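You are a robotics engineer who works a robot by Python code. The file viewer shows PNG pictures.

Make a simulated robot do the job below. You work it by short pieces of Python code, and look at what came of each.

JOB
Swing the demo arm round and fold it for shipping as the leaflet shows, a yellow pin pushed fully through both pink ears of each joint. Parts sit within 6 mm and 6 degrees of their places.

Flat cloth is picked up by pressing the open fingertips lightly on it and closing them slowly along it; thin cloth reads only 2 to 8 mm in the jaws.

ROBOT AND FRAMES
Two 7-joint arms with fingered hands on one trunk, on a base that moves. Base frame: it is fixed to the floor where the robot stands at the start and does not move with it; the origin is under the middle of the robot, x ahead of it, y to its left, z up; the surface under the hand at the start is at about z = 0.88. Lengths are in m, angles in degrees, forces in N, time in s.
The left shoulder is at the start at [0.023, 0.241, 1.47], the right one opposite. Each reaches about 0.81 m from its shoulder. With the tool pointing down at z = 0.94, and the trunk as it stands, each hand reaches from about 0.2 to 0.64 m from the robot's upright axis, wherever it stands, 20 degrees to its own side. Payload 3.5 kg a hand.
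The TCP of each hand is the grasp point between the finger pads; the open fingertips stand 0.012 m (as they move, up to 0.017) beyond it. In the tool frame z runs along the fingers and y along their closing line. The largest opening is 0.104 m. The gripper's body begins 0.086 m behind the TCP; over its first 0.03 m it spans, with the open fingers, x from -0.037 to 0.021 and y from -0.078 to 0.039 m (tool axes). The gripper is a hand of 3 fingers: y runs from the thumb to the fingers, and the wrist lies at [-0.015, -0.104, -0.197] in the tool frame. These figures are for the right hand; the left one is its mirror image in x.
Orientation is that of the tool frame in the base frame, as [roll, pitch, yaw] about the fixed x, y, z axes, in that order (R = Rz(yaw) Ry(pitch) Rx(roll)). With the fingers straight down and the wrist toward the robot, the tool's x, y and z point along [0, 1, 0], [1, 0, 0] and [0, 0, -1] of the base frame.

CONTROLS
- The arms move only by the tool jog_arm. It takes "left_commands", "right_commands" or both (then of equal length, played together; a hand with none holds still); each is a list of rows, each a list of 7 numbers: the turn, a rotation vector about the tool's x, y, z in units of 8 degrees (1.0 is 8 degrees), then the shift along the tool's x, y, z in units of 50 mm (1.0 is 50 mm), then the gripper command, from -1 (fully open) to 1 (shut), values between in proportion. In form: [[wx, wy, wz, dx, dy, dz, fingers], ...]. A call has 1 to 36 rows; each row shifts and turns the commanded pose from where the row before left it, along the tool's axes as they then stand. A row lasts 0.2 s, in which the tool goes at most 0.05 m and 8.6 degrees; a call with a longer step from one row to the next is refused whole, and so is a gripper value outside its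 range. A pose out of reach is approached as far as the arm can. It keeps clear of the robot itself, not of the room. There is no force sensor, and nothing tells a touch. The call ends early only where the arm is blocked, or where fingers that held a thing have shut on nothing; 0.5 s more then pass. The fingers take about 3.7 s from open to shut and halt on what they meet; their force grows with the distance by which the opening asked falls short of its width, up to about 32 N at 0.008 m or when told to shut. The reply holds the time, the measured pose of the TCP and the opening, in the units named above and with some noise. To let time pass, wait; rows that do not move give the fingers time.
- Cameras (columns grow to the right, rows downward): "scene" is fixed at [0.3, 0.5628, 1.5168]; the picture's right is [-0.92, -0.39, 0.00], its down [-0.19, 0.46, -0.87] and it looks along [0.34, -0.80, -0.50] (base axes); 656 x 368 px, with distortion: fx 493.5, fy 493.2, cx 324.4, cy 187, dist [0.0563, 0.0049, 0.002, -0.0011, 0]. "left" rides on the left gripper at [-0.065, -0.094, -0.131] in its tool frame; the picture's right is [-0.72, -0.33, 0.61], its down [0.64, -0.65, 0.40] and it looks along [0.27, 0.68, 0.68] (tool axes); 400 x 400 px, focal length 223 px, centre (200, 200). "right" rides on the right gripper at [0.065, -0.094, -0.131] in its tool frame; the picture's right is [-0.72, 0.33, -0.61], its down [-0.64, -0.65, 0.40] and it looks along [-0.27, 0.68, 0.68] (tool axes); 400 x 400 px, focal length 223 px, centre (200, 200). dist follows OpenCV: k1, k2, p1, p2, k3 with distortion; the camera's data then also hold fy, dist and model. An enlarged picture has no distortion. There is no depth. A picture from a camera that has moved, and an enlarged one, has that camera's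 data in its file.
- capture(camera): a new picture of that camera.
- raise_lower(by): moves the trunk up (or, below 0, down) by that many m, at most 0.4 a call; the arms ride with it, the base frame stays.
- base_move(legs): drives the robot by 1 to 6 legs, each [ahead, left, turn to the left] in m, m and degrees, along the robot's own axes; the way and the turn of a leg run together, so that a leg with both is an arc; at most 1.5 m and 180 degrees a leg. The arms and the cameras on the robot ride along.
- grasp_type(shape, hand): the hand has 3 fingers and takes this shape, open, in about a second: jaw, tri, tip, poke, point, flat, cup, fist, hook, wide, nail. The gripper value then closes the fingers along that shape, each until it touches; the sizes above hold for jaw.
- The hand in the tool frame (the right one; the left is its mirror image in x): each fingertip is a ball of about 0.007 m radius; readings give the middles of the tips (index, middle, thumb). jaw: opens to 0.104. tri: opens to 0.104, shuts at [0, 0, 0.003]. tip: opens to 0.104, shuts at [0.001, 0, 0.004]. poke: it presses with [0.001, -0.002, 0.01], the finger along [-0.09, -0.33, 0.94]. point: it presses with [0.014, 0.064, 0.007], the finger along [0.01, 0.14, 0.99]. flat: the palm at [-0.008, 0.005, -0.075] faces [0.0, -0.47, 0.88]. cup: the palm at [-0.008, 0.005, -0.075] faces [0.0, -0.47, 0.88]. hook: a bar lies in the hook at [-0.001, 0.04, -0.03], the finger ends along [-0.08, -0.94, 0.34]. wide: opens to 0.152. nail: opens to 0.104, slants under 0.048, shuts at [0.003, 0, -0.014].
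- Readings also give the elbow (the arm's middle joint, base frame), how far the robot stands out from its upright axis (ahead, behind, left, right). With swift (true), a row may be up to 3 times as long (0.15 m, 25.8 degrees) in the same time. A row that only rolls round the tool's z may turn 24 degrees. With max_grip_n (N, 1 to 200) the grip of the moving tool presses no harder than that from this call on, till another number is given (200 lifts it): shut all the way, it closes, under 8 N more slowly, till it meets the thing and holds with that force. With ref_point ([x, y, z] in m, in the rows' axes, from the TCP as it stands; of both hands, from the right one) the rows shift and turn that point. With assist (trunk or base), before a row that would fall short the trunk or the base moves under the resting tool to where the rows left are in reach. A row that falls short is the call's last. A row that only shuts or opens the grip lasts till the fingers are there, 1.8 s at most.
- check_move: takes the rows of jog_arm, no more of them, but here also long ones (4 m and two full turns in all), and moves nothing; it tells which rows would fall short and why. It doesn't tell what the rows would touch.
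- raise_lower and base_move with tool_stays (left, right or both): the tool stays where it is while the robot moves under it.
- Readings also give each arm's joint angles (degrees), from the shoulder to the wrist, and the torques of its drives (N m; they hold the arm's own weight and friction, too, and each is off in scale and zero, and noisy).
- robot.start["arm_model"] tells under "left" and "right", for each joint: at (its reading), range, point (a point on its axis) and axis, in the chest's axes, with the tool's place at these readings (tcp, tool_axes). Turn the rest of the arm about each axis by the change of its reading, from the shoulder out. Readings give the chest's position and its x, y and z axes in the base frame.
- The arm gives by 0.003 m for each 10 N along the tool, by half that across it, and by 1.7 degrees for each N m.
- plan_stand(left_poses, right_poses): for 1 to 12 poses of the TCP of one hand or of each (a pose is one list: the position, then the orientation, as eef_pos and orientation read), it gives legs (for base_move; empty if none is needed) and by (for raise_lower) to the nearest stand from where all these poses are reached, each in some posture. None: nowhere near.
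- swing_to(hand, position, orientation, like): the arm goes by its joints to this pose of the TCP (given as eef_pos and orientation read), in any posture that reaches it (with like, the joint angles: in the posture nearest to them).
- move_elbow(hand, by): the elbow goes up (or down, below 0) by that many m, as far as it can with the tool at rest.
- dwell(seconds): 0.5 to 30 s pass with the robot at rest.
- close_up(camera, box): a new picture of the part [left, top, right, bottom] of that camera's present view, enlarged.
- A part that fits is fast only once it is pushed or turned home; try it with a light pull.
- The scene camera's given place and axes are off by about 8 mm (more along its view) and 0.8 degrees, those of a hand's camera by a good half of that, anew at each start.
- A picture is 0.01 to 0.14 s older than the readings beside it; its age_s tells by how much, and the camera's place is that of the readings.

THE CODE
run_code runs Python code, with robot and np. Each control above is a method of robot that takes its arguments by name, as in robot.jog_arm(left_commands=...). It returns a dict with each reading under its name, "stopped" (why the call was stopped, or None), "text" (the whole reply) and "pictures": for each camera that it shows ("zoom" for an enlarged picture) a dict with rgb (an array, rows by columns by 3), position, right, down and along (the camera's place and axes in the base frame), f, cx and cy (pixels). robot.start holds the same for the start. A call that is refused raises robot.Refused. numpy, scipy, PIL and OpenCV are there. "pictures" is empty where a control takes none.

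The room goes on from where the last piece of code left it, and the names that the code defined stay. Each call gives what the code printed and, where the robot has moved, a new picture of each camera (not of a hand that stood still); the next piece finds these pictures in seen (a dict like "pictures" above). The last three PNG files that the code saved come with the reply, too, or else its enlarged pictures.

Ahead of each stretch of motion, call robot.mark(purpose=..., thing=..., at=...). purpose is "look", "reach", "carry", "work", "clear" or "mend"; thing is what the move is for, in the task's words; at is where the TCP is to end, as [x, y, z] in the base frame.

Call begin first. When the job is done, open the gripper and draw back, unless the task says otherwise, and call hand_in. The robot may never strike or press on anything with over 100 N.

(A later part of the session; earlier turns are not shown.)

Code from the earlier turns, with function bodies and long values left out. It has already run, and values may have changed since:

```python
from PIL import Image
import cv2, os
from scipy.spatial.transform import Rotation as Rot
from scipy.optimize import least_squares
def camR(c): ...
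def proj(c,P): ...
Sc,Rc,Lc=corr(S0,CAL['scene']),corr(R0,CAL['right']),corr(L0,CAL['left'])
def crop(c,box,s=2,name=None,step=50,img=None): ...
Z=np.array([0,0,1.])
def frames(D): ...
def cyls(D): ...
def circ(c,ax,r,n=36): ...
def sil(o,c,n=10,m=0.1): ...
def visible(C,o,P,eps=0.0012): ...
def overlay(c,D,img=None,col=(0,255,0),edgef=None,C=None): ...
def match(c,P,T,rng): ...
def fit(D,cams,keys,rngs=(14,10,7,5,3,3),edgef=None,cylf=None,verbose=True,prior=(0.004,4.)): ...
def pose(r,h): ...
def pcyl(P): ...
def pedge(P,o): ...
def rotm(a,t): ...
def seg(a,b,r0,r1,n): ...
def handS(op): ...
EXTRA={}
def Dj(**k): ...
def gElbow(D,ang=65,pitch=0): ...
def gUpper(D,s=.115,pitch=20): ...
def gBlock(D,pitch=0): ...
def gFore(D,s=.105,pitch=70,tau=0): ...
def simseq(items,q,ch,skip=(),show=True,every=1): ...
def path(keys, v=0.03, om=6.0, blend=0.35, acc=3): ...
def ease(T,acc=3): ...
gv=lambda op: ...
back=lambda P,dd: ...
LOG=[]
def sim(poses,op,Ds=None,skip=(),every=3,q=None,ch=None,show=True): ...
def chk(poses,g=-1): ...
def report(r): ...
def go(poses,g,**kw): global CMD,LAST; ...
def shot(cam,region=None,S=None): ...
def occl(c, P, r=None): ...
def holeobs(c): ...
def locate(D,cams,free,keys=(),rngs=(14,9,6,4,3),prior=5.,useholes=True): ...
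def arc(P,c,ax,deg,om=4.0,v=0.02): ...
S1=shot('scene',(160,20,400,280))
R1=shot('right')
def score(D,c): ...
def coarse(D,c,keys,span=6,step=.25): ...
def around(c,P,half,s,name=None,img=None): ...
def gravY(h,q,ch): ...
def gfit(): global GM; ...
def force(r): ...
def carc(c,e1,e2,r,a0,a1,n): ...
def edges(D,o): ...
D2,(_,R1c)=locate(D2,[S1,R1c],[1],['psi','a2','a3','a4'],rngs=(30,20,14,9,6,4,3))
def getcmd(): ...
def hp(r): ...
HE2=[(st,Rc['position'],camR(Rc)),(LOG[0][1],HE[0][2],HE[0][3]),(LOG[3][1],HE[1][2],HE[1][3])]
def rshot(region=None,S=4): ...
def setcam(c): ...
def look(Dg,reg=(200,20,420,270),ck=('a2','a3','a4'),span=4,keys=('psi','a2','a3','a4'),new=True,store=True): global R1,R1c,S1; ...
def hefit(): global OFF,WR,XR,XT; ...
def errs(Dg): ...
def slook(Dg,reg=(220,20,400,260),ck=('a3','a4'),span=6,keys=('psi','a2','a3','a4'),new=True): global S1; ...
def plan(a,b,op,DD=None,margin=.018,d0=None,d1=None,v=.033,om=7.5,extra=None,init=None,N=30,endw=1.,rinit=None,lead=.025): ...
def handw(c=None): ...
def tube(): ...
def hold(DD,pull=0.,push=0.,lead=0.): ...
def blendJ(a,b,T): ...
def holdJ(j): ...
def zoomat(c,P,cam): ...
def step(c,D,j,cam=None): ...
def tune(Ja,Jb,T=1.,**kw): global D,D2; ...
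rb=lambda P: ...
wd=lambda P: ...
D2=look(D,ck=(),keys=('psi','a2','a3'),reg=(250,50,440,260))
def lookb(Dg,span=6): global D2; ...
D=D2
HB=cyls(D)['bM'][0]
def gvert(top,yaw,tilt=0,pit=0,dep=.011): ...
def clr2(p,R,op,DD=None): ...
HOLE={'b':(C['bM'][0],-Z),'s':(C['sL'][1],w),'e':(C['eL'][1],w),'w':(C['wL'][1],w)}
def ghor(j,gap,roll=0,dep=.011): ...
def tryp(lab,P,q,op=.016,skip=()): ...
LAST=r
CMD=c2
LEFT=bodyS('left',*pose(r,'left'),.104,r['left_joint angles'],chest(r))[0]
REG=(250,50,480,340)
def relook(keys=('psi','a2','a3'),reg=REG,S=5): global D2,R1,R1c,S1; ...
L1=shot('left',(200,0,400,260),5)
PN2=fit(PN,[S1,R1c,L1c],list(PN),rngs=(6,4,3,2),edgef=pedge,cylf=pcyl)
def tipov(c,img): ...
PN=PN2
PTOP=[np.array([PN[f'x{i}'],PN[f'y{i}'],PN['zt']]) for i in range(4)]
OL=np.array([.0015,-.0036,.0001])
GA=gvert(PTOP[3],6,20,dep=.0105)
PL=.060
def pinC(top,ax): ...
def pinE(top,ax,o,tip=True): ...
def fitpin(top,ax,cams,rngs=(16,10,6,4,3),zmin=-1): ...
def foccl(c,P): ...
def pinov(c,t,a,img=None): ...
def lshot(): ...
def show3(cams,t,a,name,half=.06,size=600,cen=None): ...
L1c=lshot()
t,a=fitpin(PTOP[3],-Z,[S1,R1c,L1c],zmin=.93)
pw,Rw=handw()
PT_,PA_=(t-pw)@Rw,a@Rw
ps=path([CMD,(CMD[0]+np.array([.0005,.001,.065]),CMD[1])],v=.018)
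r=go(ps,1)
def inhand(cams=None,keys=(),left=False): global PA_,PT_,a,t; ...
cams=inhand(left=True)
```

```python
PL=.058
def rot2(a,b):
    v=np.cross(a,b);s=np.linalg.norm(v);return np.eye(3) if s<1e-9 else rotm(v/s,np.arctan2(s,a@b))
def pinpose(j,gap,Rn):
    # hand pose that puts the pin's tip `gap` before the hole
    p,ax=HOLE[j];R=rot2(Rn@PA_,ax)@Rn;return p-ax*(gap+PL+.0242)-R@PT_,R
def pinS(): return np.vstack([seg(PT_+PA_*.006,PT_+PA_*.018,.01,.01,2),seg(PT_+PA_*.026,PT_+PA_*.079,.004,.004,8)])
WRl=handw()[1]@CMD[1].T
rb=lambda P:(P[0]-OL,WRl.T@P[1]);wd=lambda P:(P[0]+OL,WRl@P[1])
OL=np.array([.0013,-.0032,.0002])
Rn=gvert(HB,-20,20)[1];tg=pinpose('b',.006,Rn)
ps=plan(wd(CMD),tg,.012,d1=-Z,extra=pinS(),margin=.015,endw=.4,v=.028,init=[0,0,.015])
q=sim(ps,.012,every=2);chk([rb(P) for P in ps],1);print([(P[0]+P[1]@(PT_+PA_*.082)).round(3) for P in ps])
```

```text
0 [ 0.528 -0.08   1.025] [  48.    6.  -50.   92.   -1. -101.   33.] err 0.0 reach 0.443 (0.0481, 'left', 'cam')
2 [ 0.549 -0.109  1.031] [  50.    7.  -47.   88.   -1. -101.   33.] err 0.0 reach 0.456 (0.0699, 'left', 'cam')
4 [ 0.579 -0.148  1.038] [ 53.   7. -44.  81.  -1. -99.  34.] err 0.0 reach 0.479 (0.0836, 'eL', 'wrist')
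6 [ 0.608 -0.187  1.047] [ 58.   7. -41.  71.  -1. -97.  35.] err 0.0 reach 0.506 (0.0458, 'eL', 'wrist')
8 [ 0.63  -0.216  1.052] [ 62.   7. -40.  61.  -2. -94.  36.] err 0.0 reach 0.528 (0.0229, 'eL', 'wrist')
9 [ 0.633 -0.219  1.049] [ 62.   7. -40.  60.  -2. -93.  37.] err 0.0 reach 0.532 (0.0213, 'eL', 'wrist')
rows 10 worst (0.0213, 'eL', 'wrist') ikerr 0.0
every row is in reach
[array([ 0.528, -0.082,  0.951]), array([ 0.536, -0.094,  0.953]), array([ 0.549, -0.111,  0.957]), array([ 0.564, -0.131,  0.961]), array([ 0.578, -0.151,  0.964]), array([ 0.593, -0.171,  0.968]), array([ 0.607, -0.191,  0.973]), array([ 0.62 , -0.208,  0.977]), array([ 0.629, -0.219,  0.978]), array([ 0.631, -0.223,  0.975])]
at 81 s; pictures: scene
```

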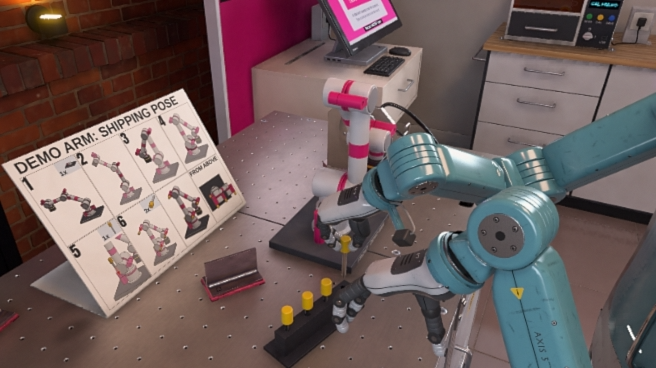

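```python
n=len(ps);ps=[(P[0]+Z*.012*np.sin(np.pi*(i+1)/n),P[1]) for i,P in enumerate(ps)]
r=go([rb(P) for P in ps],1);print(force(r))
def holefit(j,cams):
    # where this ear's mouth is in these very pictures
    n={'b':'bM'}.get(j,j+'L');C=cyls(D);p0,ax=HOLE[j];u,w,d,B,S,E,W=frames(D)
    e1=p0-{'b':B,'s':S,'e':E,'w':W}[j];e1-=(e1@ax)*ax;e1/=np.linalg.norm(e1);e2=np.cross(ax,e1)
    def ed(p,o):
        out=[carc(p,e1,e2,.0115,-125,125,36),carc(p,e1,e2,.0042,0,350,36),sil(o,(p,p+ax*.028,.0115),8)];return np.vstack([a for a,b in out]),np.vstack([b for a,b in out])
    x=np.zeros(3)
    for rng in(8,5,3,2):
        M=[]
        for c in cams:
            P,T=ed(p0+x*.001,c['position']);ok=visible({**{k:v for k,v in C.items() if k!=n},**pinC(t,a),'tip':(t+a*.07,t+a*.082,.004)},c['position'],P)&~foccl(c,P);q,nn,o2=match(c,P,T,rng);M.append((q,nn,ok&o2))
        s=least_squares(lambda x:np.concatenate([((proj(c,ed(p0+x*.001,c['position'])[0][ok])-q[ok])*nn[ok]).sum(1) for c,(q,nn,ok) in zip(cams,M)]+[x]),x,loss='cauchy',f_scale=1);x=s.x
    print('mouth shift',x.round(2),[int(m[2].sum()) for m in M],np.median(np.abs(s.fun)).round(2));return p0+x*.001
def rel(j,hp_):
    ax=HOLE[j][1];tip=t+a*(.0242+PL);g=(hp_-tip)@ax;lat=tip-hp_+g*ax;at_mouth=t+a*((hp_-t)@ax/(a@ax))-hp_
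    print('tip gap %.1f mm, head gap %.1f mm'%(g*1000,(g+PL)*1000),'tip off',(lat*1000).round(2),'at mouth',(at_mouth*1000).round(2),'tilt',np.degrees(np.cross(ax,a)).round(2));return g,lat
cams=inhand();hm=holefit('b',cams);rel('b',hm);show3(cams,t,a,'a.png',.06,800,cen=t+a*.05)
```

```text
t 83.6 stop None pos [ 0.6304 -0.2163  1.0487] dpos mm [-0.8 -0.  -0.4] drot [-0.12 -0.1  -0.03] w 0.0117
  q [62.1, 6.5, -40.6, 60.3, -1.9, -93.7, 37.2] tau [16.79, -0.83, 2.81, 3.21, -0.64, 0.3, 0.06] chest [0.0198, 0.0003, 1.3203]
  tips [[0.0062, 0.0097, 0.0039], [-0.0112, 0.0119, 0.0035], [0.0005, -0.0132, 0.0023]]
(array([ 1.5, -0.8, -1. ]), array([ 0.06, -0.21, -0.11, -0.73, -0.2 ,  0.13,  0.06]))
n [224, 181] holes [33] med 0.58 {}
 cam 1 shift mm [0.1 0.  0.4] rot [0.11 0.1  0.1 ]
errors: base 0.03 shoulder 0.13 elbow -0.17 wrist -0.40
hand - cmd (world, mm) [-0.5 -3.1 -1.6] rot [ 0.01 -0.15 -0.15]
pin fit n [76, 73] med 0.48 sd [0.24 0.53 0.43 0.64 0.7 ] top [ 0.6296 -0.2237  1.056 ] ax [-0.0184 -0.0098 -0.9998] | in tool top [-7.1  0.4 -6.3] ax [ 0.3415 -0.0138  0.9398]
mouth shift [-0.06 -0.09  0.62] [69, 74] 0.5
tip gap 4.0 mm, head gap 62.0 mm tip off [-3.06 -1.2   0.  ] at mouth [-3.13 -1.24  0.  ] tilt [-0.56  1.05  0.  ]
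at 84 s; pictures: scene, right, a.png
```

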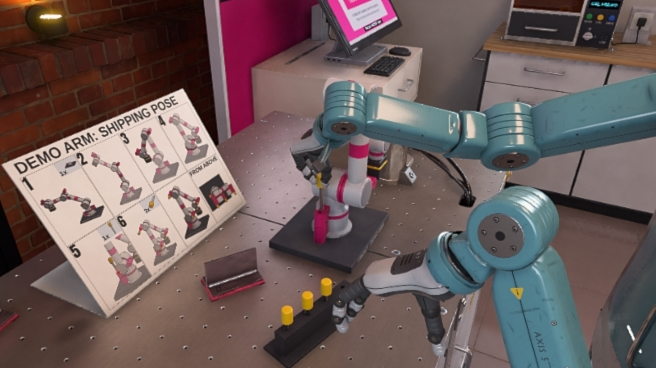

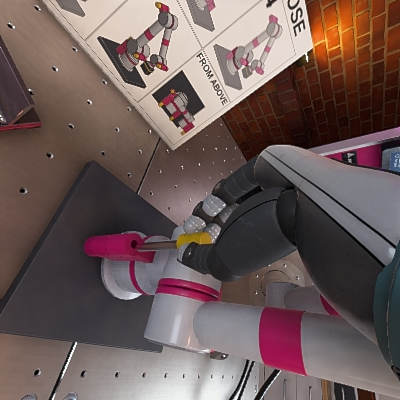

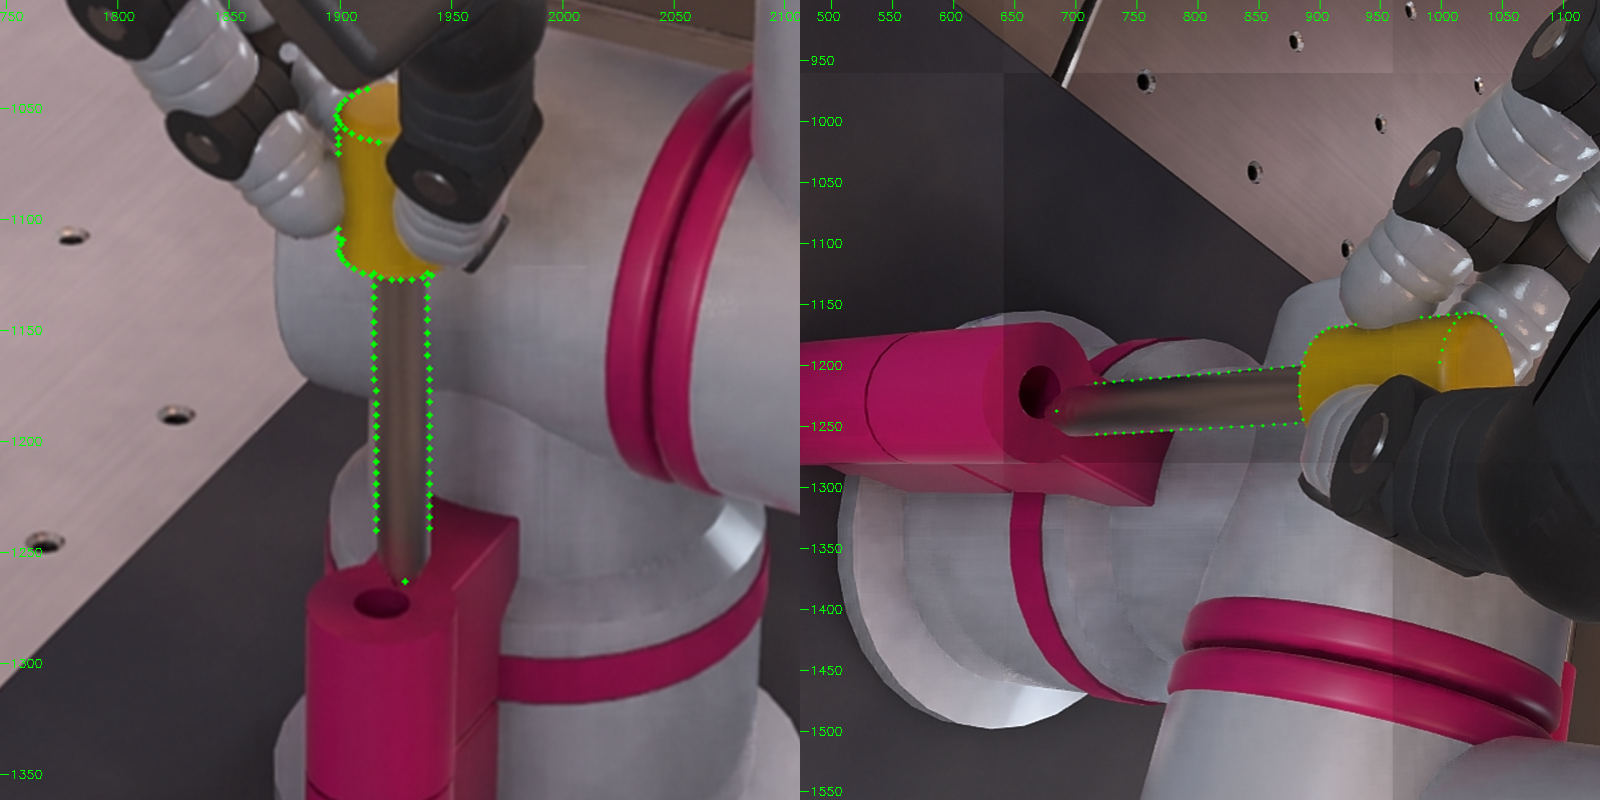

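```python
def corrected(j,hm,adv,latgain=1.,tiltgain=1.,dl=None):
    # commanded pose that lines the pin up with the hole and moves it on by adv
    ax=HOLE[j][1];tip=t+a*(.0242+PL);g=(hm-tip)@ax;piv=tip if g>0 else t+a*((hm-t)@ax/(a@ax));lat=piv-hm;lat=lat-(lat@ax)*ax
    dR=Rot.from_rotvec(np.cross(a,ax)*tiltgain).as_matrix();pw=handw()[0]
    return CMD[0]+(dR@(pw-piv)-(pw-piv))-lat*latgain+ax*adv+(0 if dl is None else dl),dR@CMD[1]
P1=corrected('b',hm,0.0005,np.array([1,.8,1]),np.array([.6,1,1]));P2=(P1[0]-Z*.0065,P1[1])
robot.mark(purpose='work',thing='yellow pin into the base ears',at=(P2[0]-Z*.056).tolist())
r=go([P1,(0.5*(P1[0]+P2[0]),P1[1]),P2],1);print(force(r))
cams=inhand();hm=holefit('b',cams);rel('b',hm);show3(cams,t,a,'a.png',.03,800,cen=t+a*.075)
```

```text
t 84.5 stop None pos [ 0.632  -0.2145  1.0411] dpos mm [-0.9  1.3 -1.1] drot [ 0.01 -0.12  0.08] w 0.0123
  q [61.3, 6.6, -40.6, 60.2, -2.3, -92.1, 38.1] tau [16.27, -1.09, 3.09, 3.03, -0.62, 0.39, 0.02] chest [0.0198, 0.0003, 1.3203]
  tips [[0.0062, 0.0097, 0.0039], [-0.0107, 0.0115, 0.0029], [-0.0002, -0.014, 0.0014]]
(array([ 2. , -0.9, -1.7]), array([-0.4 , -0.47,  0.18, -0.94, -0.18,  0.22,  0.02]))
n [232, 176] holes [27] med 0.5 {}
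 cam 1 shift mm [ 0.8 -0.9  0.7] rot [0.06 0.07 0.02]
errors: base 0.03 shoulder 0.13 elbow -0.17 wrist -0.40
hand - cmd (world, mm) [ 0.4 -3.6 -1.5] rot [ 0.04 -0.05 -0.16]
pin fit n [74, 71] med 0.47 sd [0.26 0.54 0.44 0.42 0.44] top [ 0.6318 -0.2233  1.0485] ax [ 0.017  -0.037  -0.9992] | in tool top [-6.6  0.1 -5.9] ax [0.3178 0.0152 0.948 ]
mouth shift [-0.02 -0.12  0.59] [65, 69] 0.45
tip gap -3.4 mm, head gap 54.6 mm tip off [ 2.01 -3.08  0.  ] at mouth [ 1.96 -2.96  0.  ] tilt [-2.12 -0.97  0.  ]
at 85 s; pictures: scene, right, a.png
```

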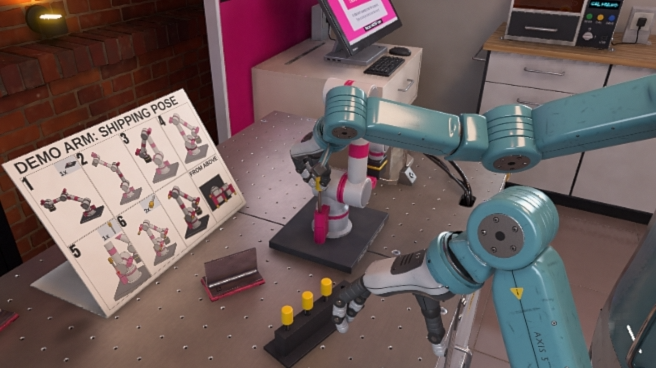

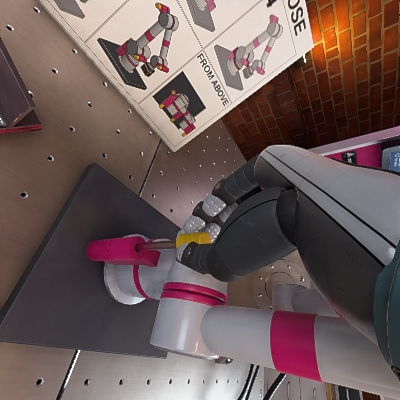

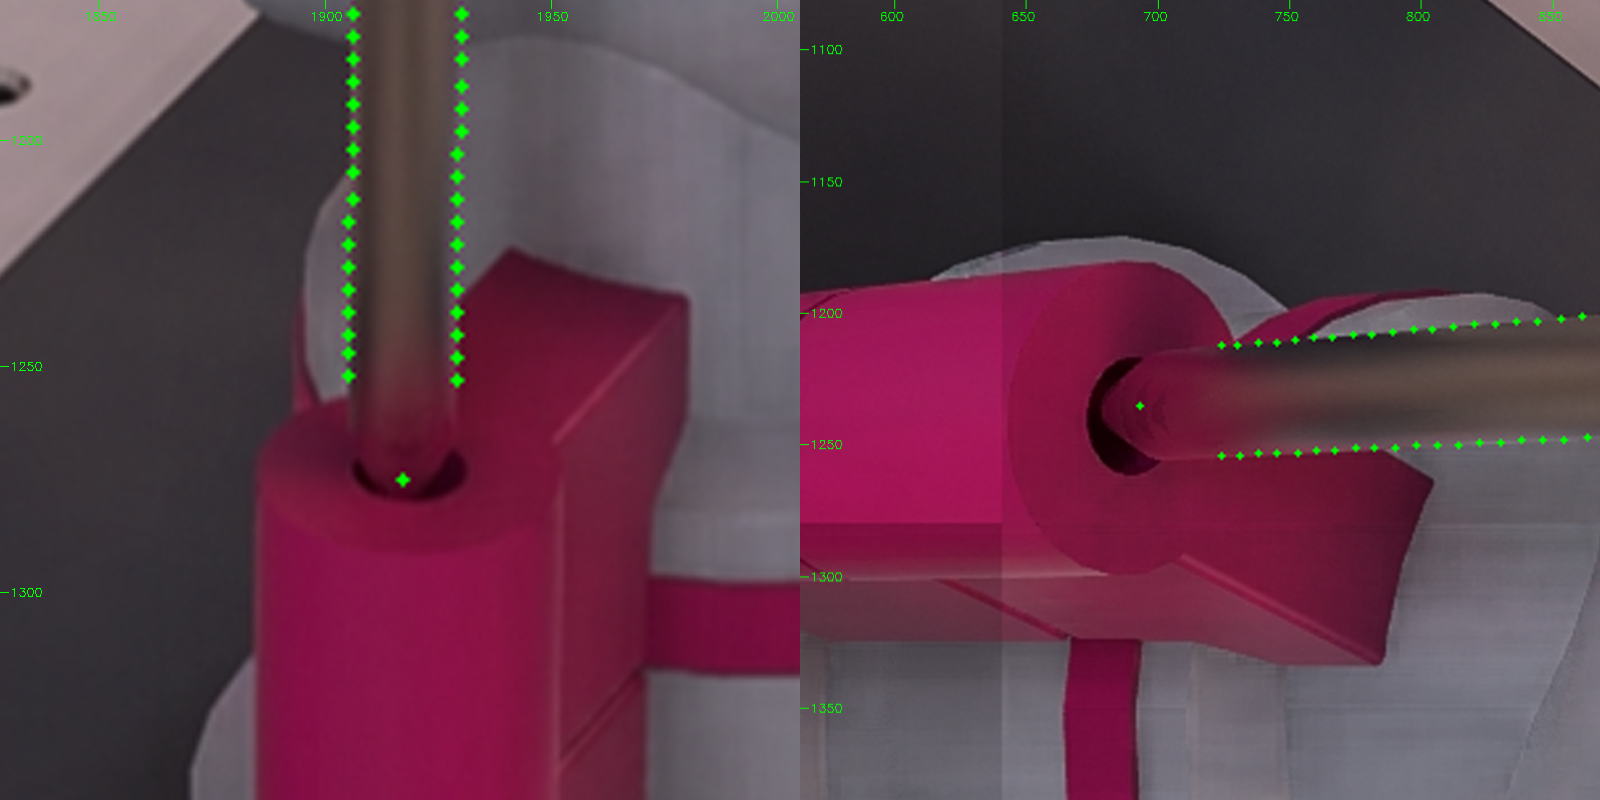

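```python
def pinE(top,ax,o,tip=True):
    C=pinC(top,ax);a,b,r=C['ph'];out=[circ(a,ax,r,36),circ(b,ax,r,36),sil(o,C['ph'],14),sil(o,C['ps'],24,.03)]
    c=top+ax*(.0242+.0577);v=(c-o)/np.linalg.norm(c-o);e1=ax-(ax@v)*v;e1/=np.linalg.norm(e1);out.append(carc(c,e1,np.cross(v,e1),.0015,-35,35,16))
    return np.vstack([p for p,t in out]),np.vstack([t for p,t in out])
PA_=np.array([.348,.01,.937]);PA_/=np.linalg.norm(PA_)
P1=(CMD[0]+np.array([-.0006,.0002,-.003]),CMD[1]);P2=(P1[0]-Z*.033,P1[1])
r=go([P1]+path([P1,P2],v=.008,acc=1.5),1);print(force(r))
cams=inhand();hm=holefit('b',cams);rel('b',hm);show3(cams,t,a,'a.png',.05,800,cen=t+a*.04)
step(S1,D,'b','scene');
```

```text
t 86.2 stop None pos [ 0.6316 -0.2136  1.0077] dpos mm [-0.7  2.   1.5] drot [ 0.01 -0.12  0.18] w 0.0123
  q [58.9, 5.8, -41.3, 57.1, -3.7, -87.7, 40.2] tau [16.05, -1.43, 2.94, 2.9, -0.6, 0.43, 0.04] chest [0.0197, 0.0002, 1.3203]
  tips [[0.0062, 0.0097, 0.0039], [-0.0107, 0.0115, 0.0029], [-0.0002, -0.014, 0.0014]]
(array([ 2.4, -0.8, -2.3]), array([-0.44, -0.68,  0.18, -1.17, -0.15,  0.27,  0.04]))
n [294, 147] holes [18] med 0.6 {}
 cam 1 shift mm [ 0.4 -1.6 -0.5] rot [0.08 0.03 0.11]
errors: base 0.03 shoulder 0.13 elbow -0.17 wrist -0.40
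hand - cmd (world, mm) [ 0.5 -3.1 -0.4] rot [ 0.02 -0.19  0.06]
pin fit n [40, 48] med 0.44 sd [0.31 0.67 0.55 0.55 0.58] top [ 0.6308 -0.2214  1.0145] ax [ 0.0174 -0.0444 -0.9989] | in tool top [-6.1 -0.8 -7.1] ax [0.3107 0.0156 0.9504]
mouth shift [ 0.02 -0.21  0.51] [71, 66] 0.45
tip gap -37.3 mm, head gap 20.7 mm tip off [ 0.96 -1.69  0.  ] at mouth [ 0.31 -0.03  0.  ] tilt [-2.54 -1.    0.  ]
b sens mm/deg -0.94 angle by two outlines [-0.0, 0.2]
at 86 s; pictures: scene, right, a.png
```

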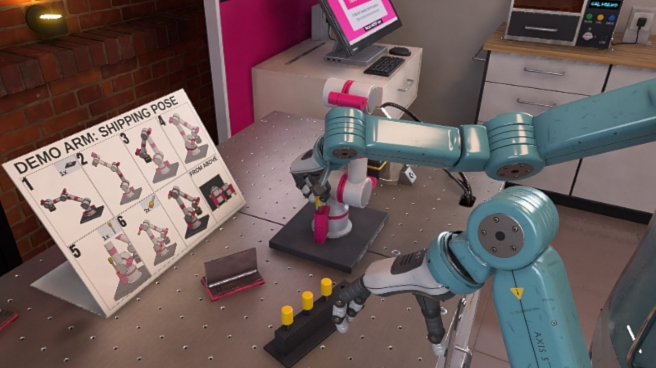

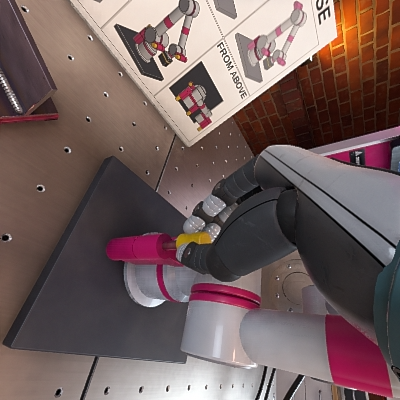

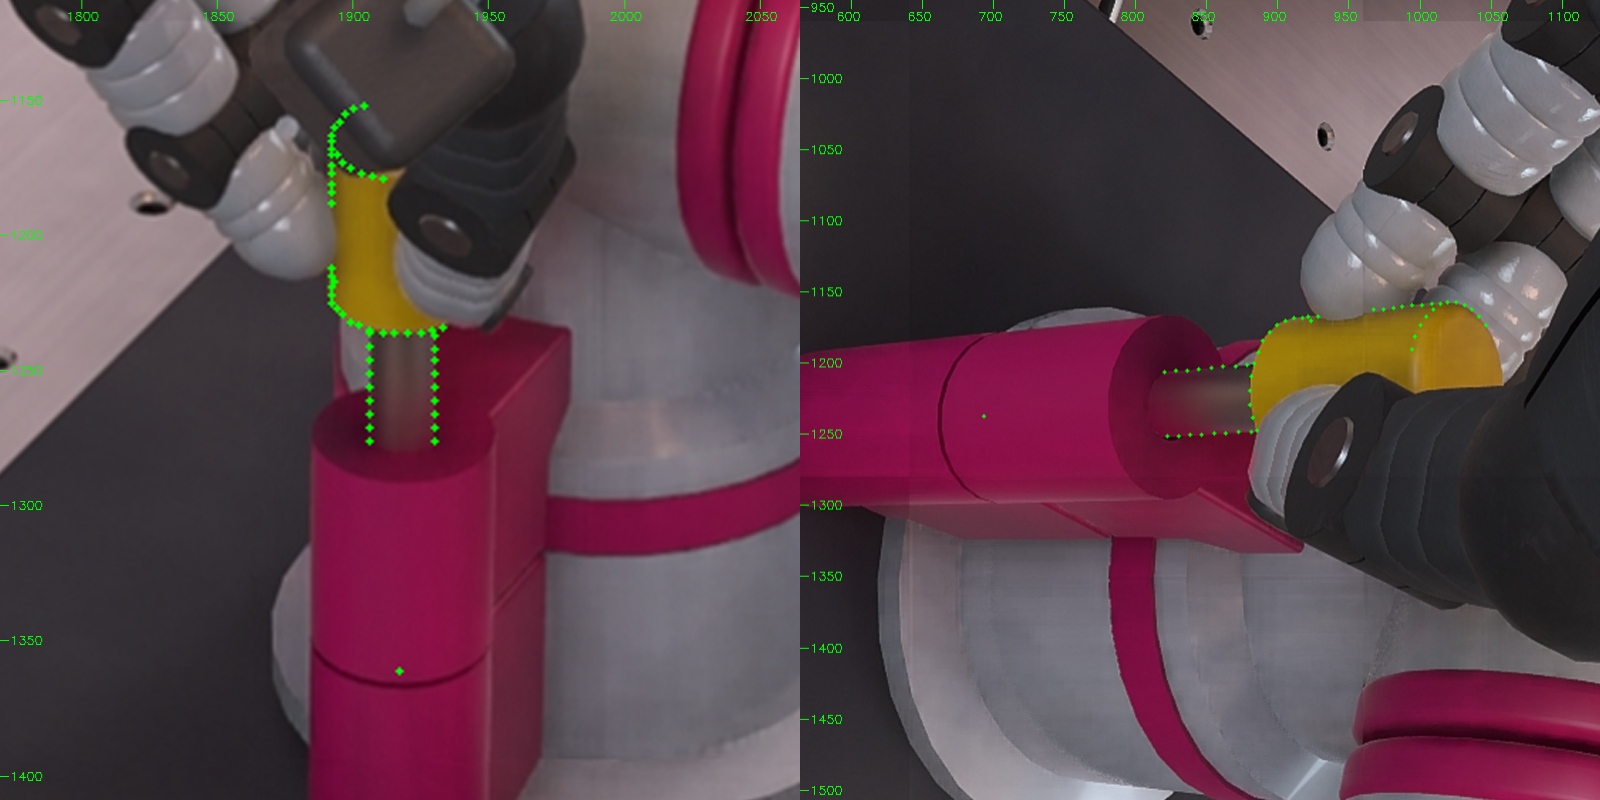

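```python
F0=force(LAST)[0]
P2=(CMD[0]+np.array([0,-.0004,-.024]),CMD[1])
r=go(path([CMD,P2],v=.008,acc=2),1,max_grip_n=18);print(force(r)[0]-F0)
def seat(j,name='a.png',half=.028):
    global t,a
    relook(keys=());p,ax=HOLE[j];pw,Rw=handw();tt=pw+Rw@PT_;g0=(p-tt)@ax-.0242
    cams=[S1,R1c];best=[]
    for c in cams:
        sc_=[]
        for g in np.arange(-.003,max(g0,0)+.012,.0001):
            t_=p-ax*(.0242+g);A_,B_,r_=pinC(t_,ax)['ph'];P,T=[np.vstack(z) for z in zip(circ(A_,ax,r_,48),circ(B_,ax,r_,48))]
            ok=visible(pinC(t_,ax),c['position'],P)&~foccl(c,P);P,T=P[ok],T[ok]
            if len(P)==0: continue
            uv=proj(c,P);tg_=proj(c,P+T*1e-4)-uv;tg_/=np.linalg.norm(tg_,axis=1)[:,None];n_=np.stack([-tg_[:,1],tg_[:,0]],1)
            q_=(uv[:,None]+np.array([-1.,1.])[None,:,None]*n_[:,None]).astype(np.float32);pr=cv2.remap(c['sm'],q_[...,0],q_[...,1],cv2.INTER_LINEAR);yel=pr[...,1]-pr[...,2]
            sc_.append((np.abs(yel[:,0]-yel[:,1]).sum(),g))
        best.append(round(max(sc_)[1]*1000,1) if sc_ else None)
    print('head gap by hand %.1f mm; by outline (scene, hand camera)'%(g0*1000),best)
    t,a=p-ax*(.0242+(best[0] if best[0] is not None else best[1])/1000),ax
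    ims=[]
    for c,nm in zip(cams,('scene','right')):
        cen=t+a*.024;h=half*c['f']/((cen-c['position'])@c['along']);ims.append(cv2.resize(around(c,cen,h,350/h),(700,700)))
    Image.fromarray(np.hstack(ims)).save(name);return best
HOLE['b']=(HOLE['b'][0]+Z*.0006,-Z)
PT_=np.array([-.0068,.0003,-.0062]);seat('b')
```

```text
t 87.5 stop None pos [ 0.6326 -0.2155  0.9853] dpos mm [0.3 0.5 3.1] drot [ 0.01 -0.12  0.08] w 0.0106
  q [57.9, 5.1, -41.5, 53.6, -4.5, -84.0, 41.6] tau [14.46, -0.35, 2.43, 1.45, -0.51, 0.44, 0.06] chest [0.0183, 0.0008, 1.3197]
  tips [[0.0061, 0.0077, 0.0024], [-0.0107, 0.0115, 0.0029], [0.0004, -0.0127, 0.0027]]
[ 1.8 -1.6 -4.4]
n [338, 122] holes [12] med 0.5 {}
 cam 1 shift mm [0.3 0.1 0.5] rot [-0.12  0.17  0.41]
errors: base 0.03 shoulder 0.13 elbow -0.17 wrist -0.40
hand - cmd (world, mm) [ 1.6 -2.5  2.3] rot [-0.01 -0.14  0.21]
head gap by hand -1.3 mm; by outline (scene, hand camera) [np.float64(-0.7), np.float64(-0.5)]
at 87 s; pictures: scene, right, a.png
```

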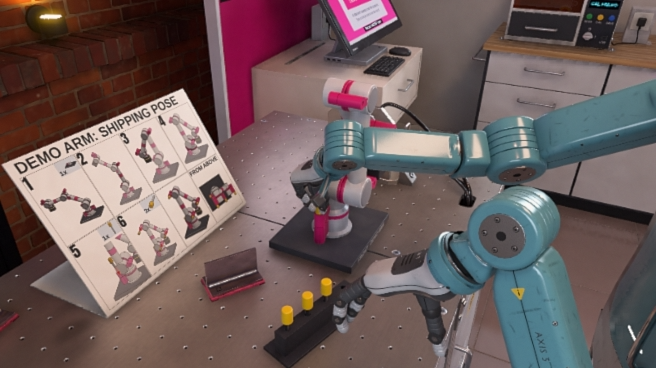

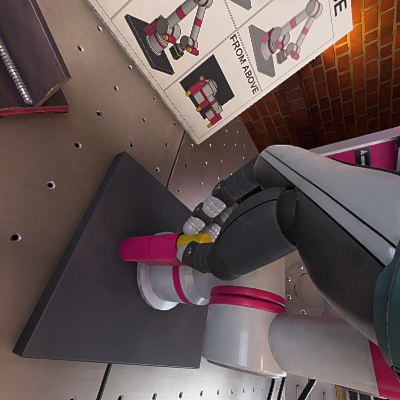

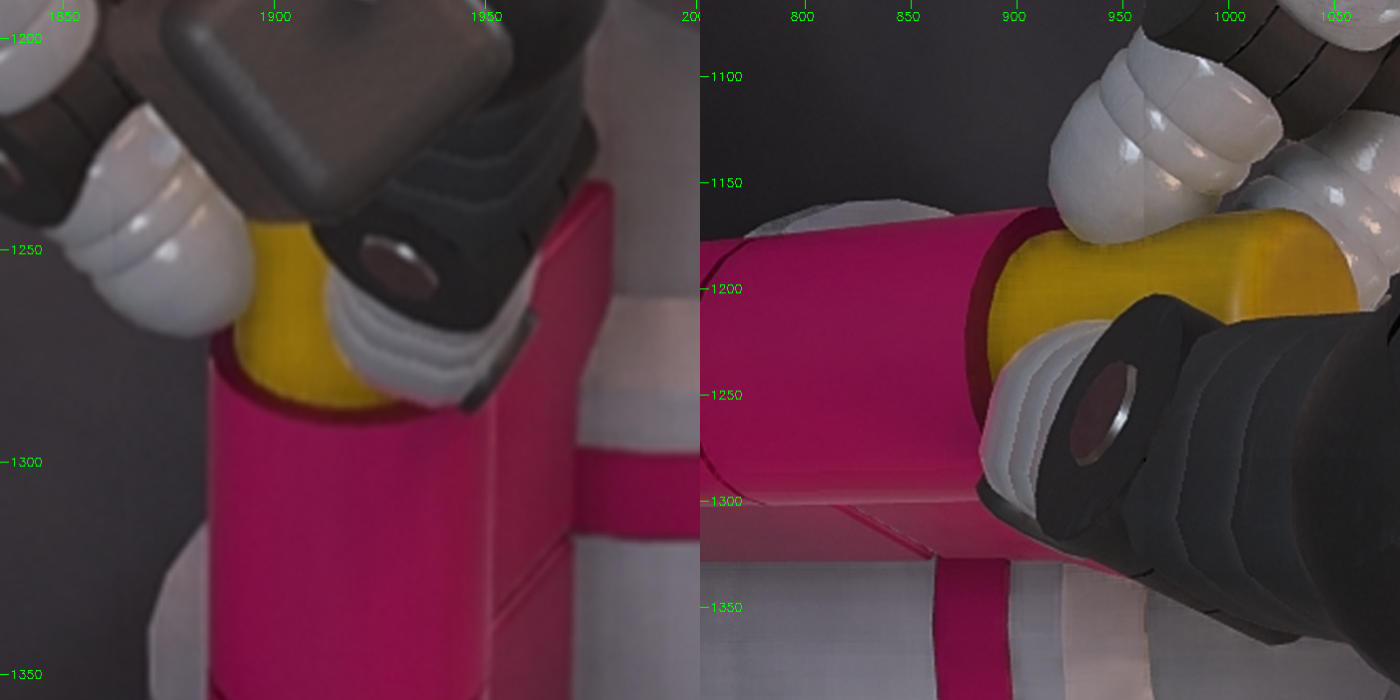

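```python
PSEAT=CMD
r=go(path([CMD,(CMD[0]+Z*.007,CMD[1])],v=.006,acc=1.5),1);print(force(r)[0]-F0)
seat('b')
```

```text
t 88.5 stop None pos [ 0.6324 -0.2145  0.9913] dpos mm [0.1 1.5 2.1] drot [ 0.04 -0.03  0.15] w 0.0104
  q [57.8, 5.5, -41.3, 55.0, -4.3, -85.1, 41.2] tau [17.03, 0.27, 3.16, 2.3, -1.15, 0.1, -0.11] chest [0.0195, 0.0005, 1.32]
  tips [[0.0061, 0.0077, 0.0024], [-0.0107, 0.0115, 0.0029], [0.0004, -0.0127, 0.0027]]
[-0.5 -2.8  1.2]
n [354, 137] holes [13] med 0.5 {}
 cam 1 shift mm [-0.1 -1.8 -1.1] rot [0.09 0.16 0.55]
errors: base 0.03 shoulder 0.13 elbow -0.17 wrist -0.40
hand - cmd (world, mm) [ 1.  -3.7 -1.6] rot [0.24 0.   0.35]
head gap by hand 1.7 mm; by outline (scene, hand camera) [np.float64(2.9), np.float64(3.1)]
at 88 s; pictures: scene, right, a.png
```

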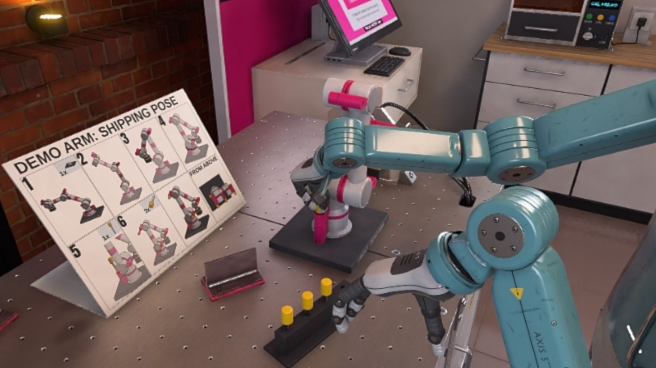

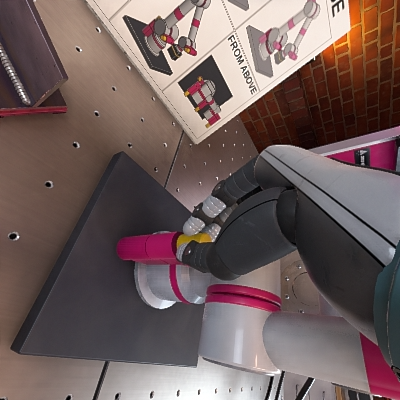

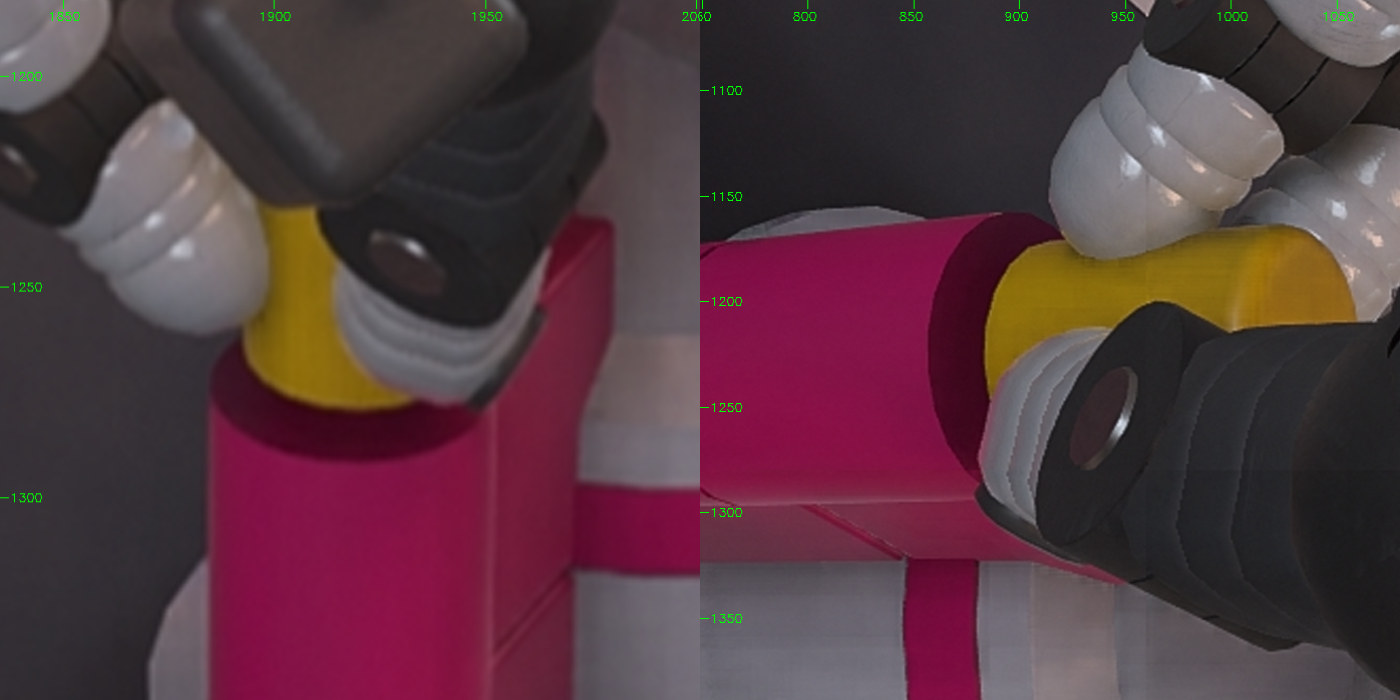

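```python
PH=(PSEAT[0]+np.array([0,.0008,-.007]),PSEAT[1])
r=go(path([CMD,PH],v=.006,acc=1.5),1,max_grip_n=24);print(force(r)[0]-F0)
seat('b','a.png')
pw=handw()[0];ov=(pw-CMD[0])[2]+.0008;print('hand gave',ov)
```

```text
t 89.8 stop None pos [ 0.6346 -0.2113  0.9824] dpos mm [2.3 3.9 7.2] drot [ 0.13 -0.36  0.35] w 0.0075
  q [57.6, 4.7, -41.5, 52.9, -4.9, -83.0, 42.0] tau [11.06, 2.47, 2.81, -0.69, -0.56, -1.39, -0.22] chest [0.0189, 0.0002, 1.3199]
  tips [[0.0069, 0.0038, 0.0019], [-0.0107, 0.0115, 0.0029], [0.0055, -0.0059, 0.0016]]
[-5.  -6.  -5.8]
n [341, 105] holes [12] med 0.5 {}
 cam 1 shift mm [0.8 0.4 0.3] rot [0.08 0.06 0.08]
errors: base 0.03 shoulder 0.13 elbow -0.17 wrist -0.40
hand - cmd (world, mm) [3.  0.1 4.8] rot [ 0.31 -0.47  0.12]
head gap by hand -5.8 mm; by outline (scene, hand camera) [np.float64(-1.9), None]
hand gave 0.0056296723513970855
at 90 s; pictures: scene, right, a.png
```

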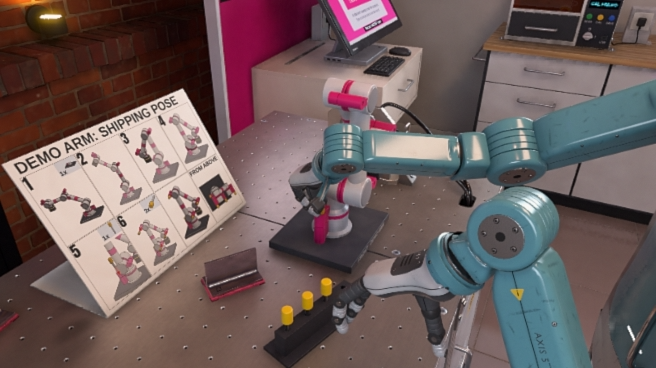

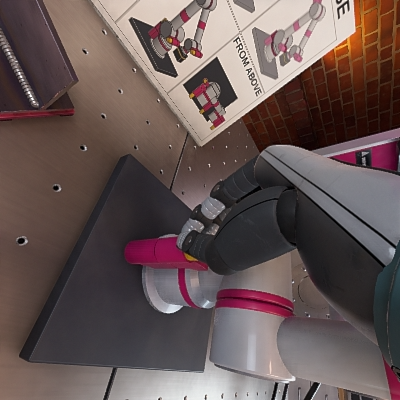

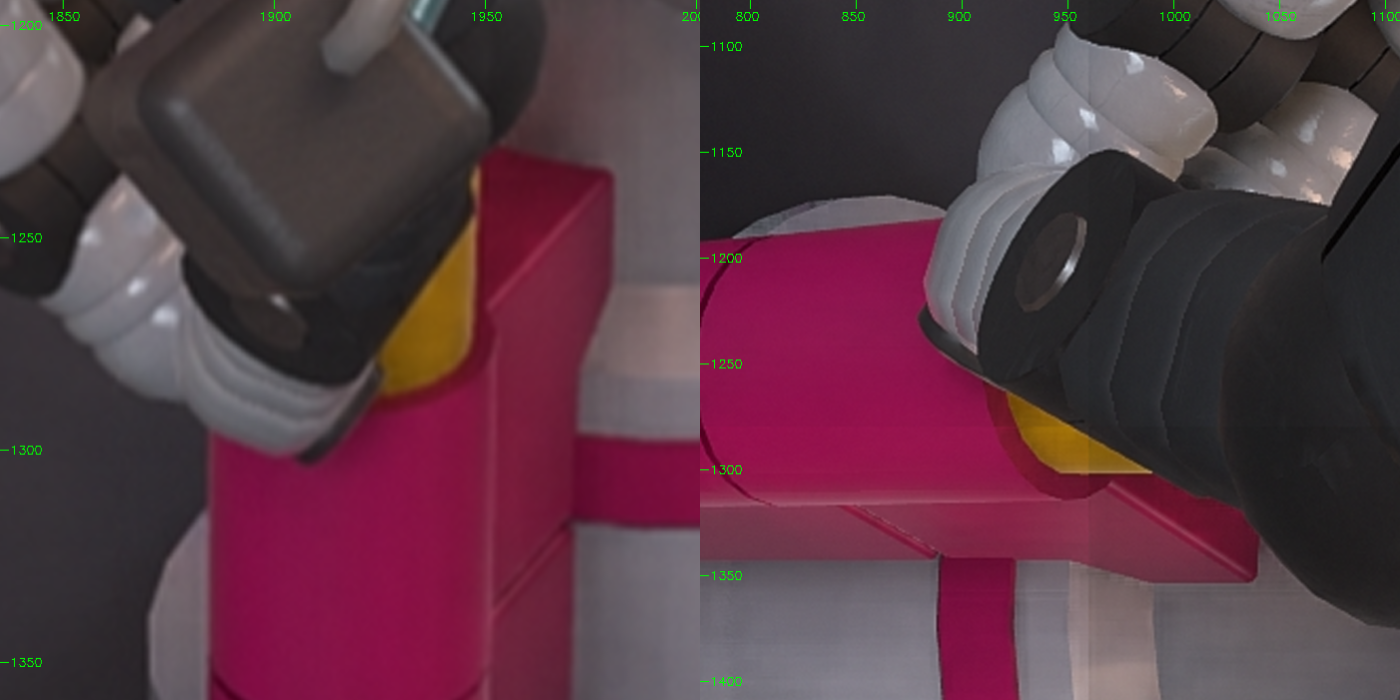

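```python
pw=handw()[0];Pn=(PSEAT[0]+np.array([.0012,.0025,.003]),CMD[1])
robot.mark(purpose='clear',thing='yellow pin in the base ears',at=(Pn[0]+Z*.04).tolist())
r=go([Pn,Pn],[gv(.036)]*2,max_grip_n=13);print(force(r)[0]-F0)
EXTRA['pb']=(HOLE['b'][0],HOLE['b'][0]+Z*.024,.009)
seat('b','a.png')
GP=np.array([-.0004,.0008,.0035]);OL=np.array([.001,-.0033,-.0005]);WRl=np.eye(3)
GB=gvert(PTOP[2],8,0,dep=.0115)
ps=plan(wd(CMD),(GB[0]+Z*.038,GB[1]),.036,d0=(Z-CMD[1][:,2])/np.linalg.norm(Z-CMD[1][:,2]),d1=-Z,margin=.015,endw=.6,lead=.015)
q=sim(ps,.036,every=1)
```

```text
t 90.7 stop None pos [ 0.6348 -0.2135  0.9868] dpos mm [ 1.3 -0.   1.6] drot [-0.09 -0.08 -0.02] w 0.019
  q [57.9, 4.9, -41.3, 53.6, -4.8, -84.3, 41.4] tau [16.78, -0.26, 2.85, 2.83, -0.71, 0.14, -0.04] chest [0.0197, 0.0, 1.3198]
  tips [[0.007, 0.0099, 0.0014], [-0.0108, 0.0182, 0.003], [0.0065, -0.0122, 0.0009]]
[-1.2 -1.1  1. ]
n [313, 117] holes [12] med 0.5 {}
 cam 1 shift mm [ 0.3 -1.1  0.9] rot [ 0.06  0.08 -0.06]
errors: base 0.03 shoulder 0.13 elbow -0.17 wrist -0.40
hand - cmd (world, mm) [ 0.7 -5.5  0.2] rot [ 0.01 -0.03 -0.3 ]
head gap by hand -0.4 mm; by outline (scene, hand camera) [np.float64(-0.3), np.float64(-0.2)]
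0 [ 0.635 -0.211  0.988] [ 58.   5. -41.  54.  -4. -84.  41.] err 0.0 reach 0.543 (0.0088, 'pb', 'mid')
1 [ 0.635 -0.195  0.991] [ 58.   4. -41.  55.  -3. -84.  40.] err 0.0 reach 0.541 (0.0104, 'pb', 'mid')
2 [ 0.632 -0.17   0.993] [ 57.   4. -41.  58.  -1. -83.  38.] err 0.0 reach 0.534 (0.0267, 'pb', 'mid')
3 [ 0.622 -0.143  0.993] [ 54.   4. -40.  64.   1. -84.  37.] err 0.0 reach 0.523 (0.0497, 'pb', 'mid')
4 [ 0.604 -0.121  0.994] [ 51.   5. -40.  72.   2. -85.  36.] err 0.0 reach 0.504 (0.0717, 'pb', 'mid')
5 [ 0.582 -0.1    0.996] [ 48.   5. -40.  79.   4. -87.  36.] err 0.0 reach 0.484 (0.0538, 'pin2', 'th')
6 [ 0.563 -0.078  0.999] [ 45.   5. -40.  85.   6. -88.  35.] err 0.0 reach 0.467 (0.037, 'pin2', 'th')
7 [ 0.549 -0.057  1.001] [ 44.   5. -41.  88.   7. -87.  35.] err 0.0 reach 0.457 (0.0291, 'pin2', 'th')
8 [ 0.543 -0.042  1.   ] [ 43.   5. -41.  89.   8. -86.  34.] err 0.0 reach 0.454 (0.0269, 'pin2', 'idx')
9 [ 0.541 -0.037  0.997] [ 42.   4. -41.  89.   9. -85.  34.] err 0.0 reach 0.453 (0.024, 'pin2', 'idx')
rows 10 worst (0.0088, 'pb', 'mid') ikerr 0.0
at 91 s; pictures: scene, right, a.png
```

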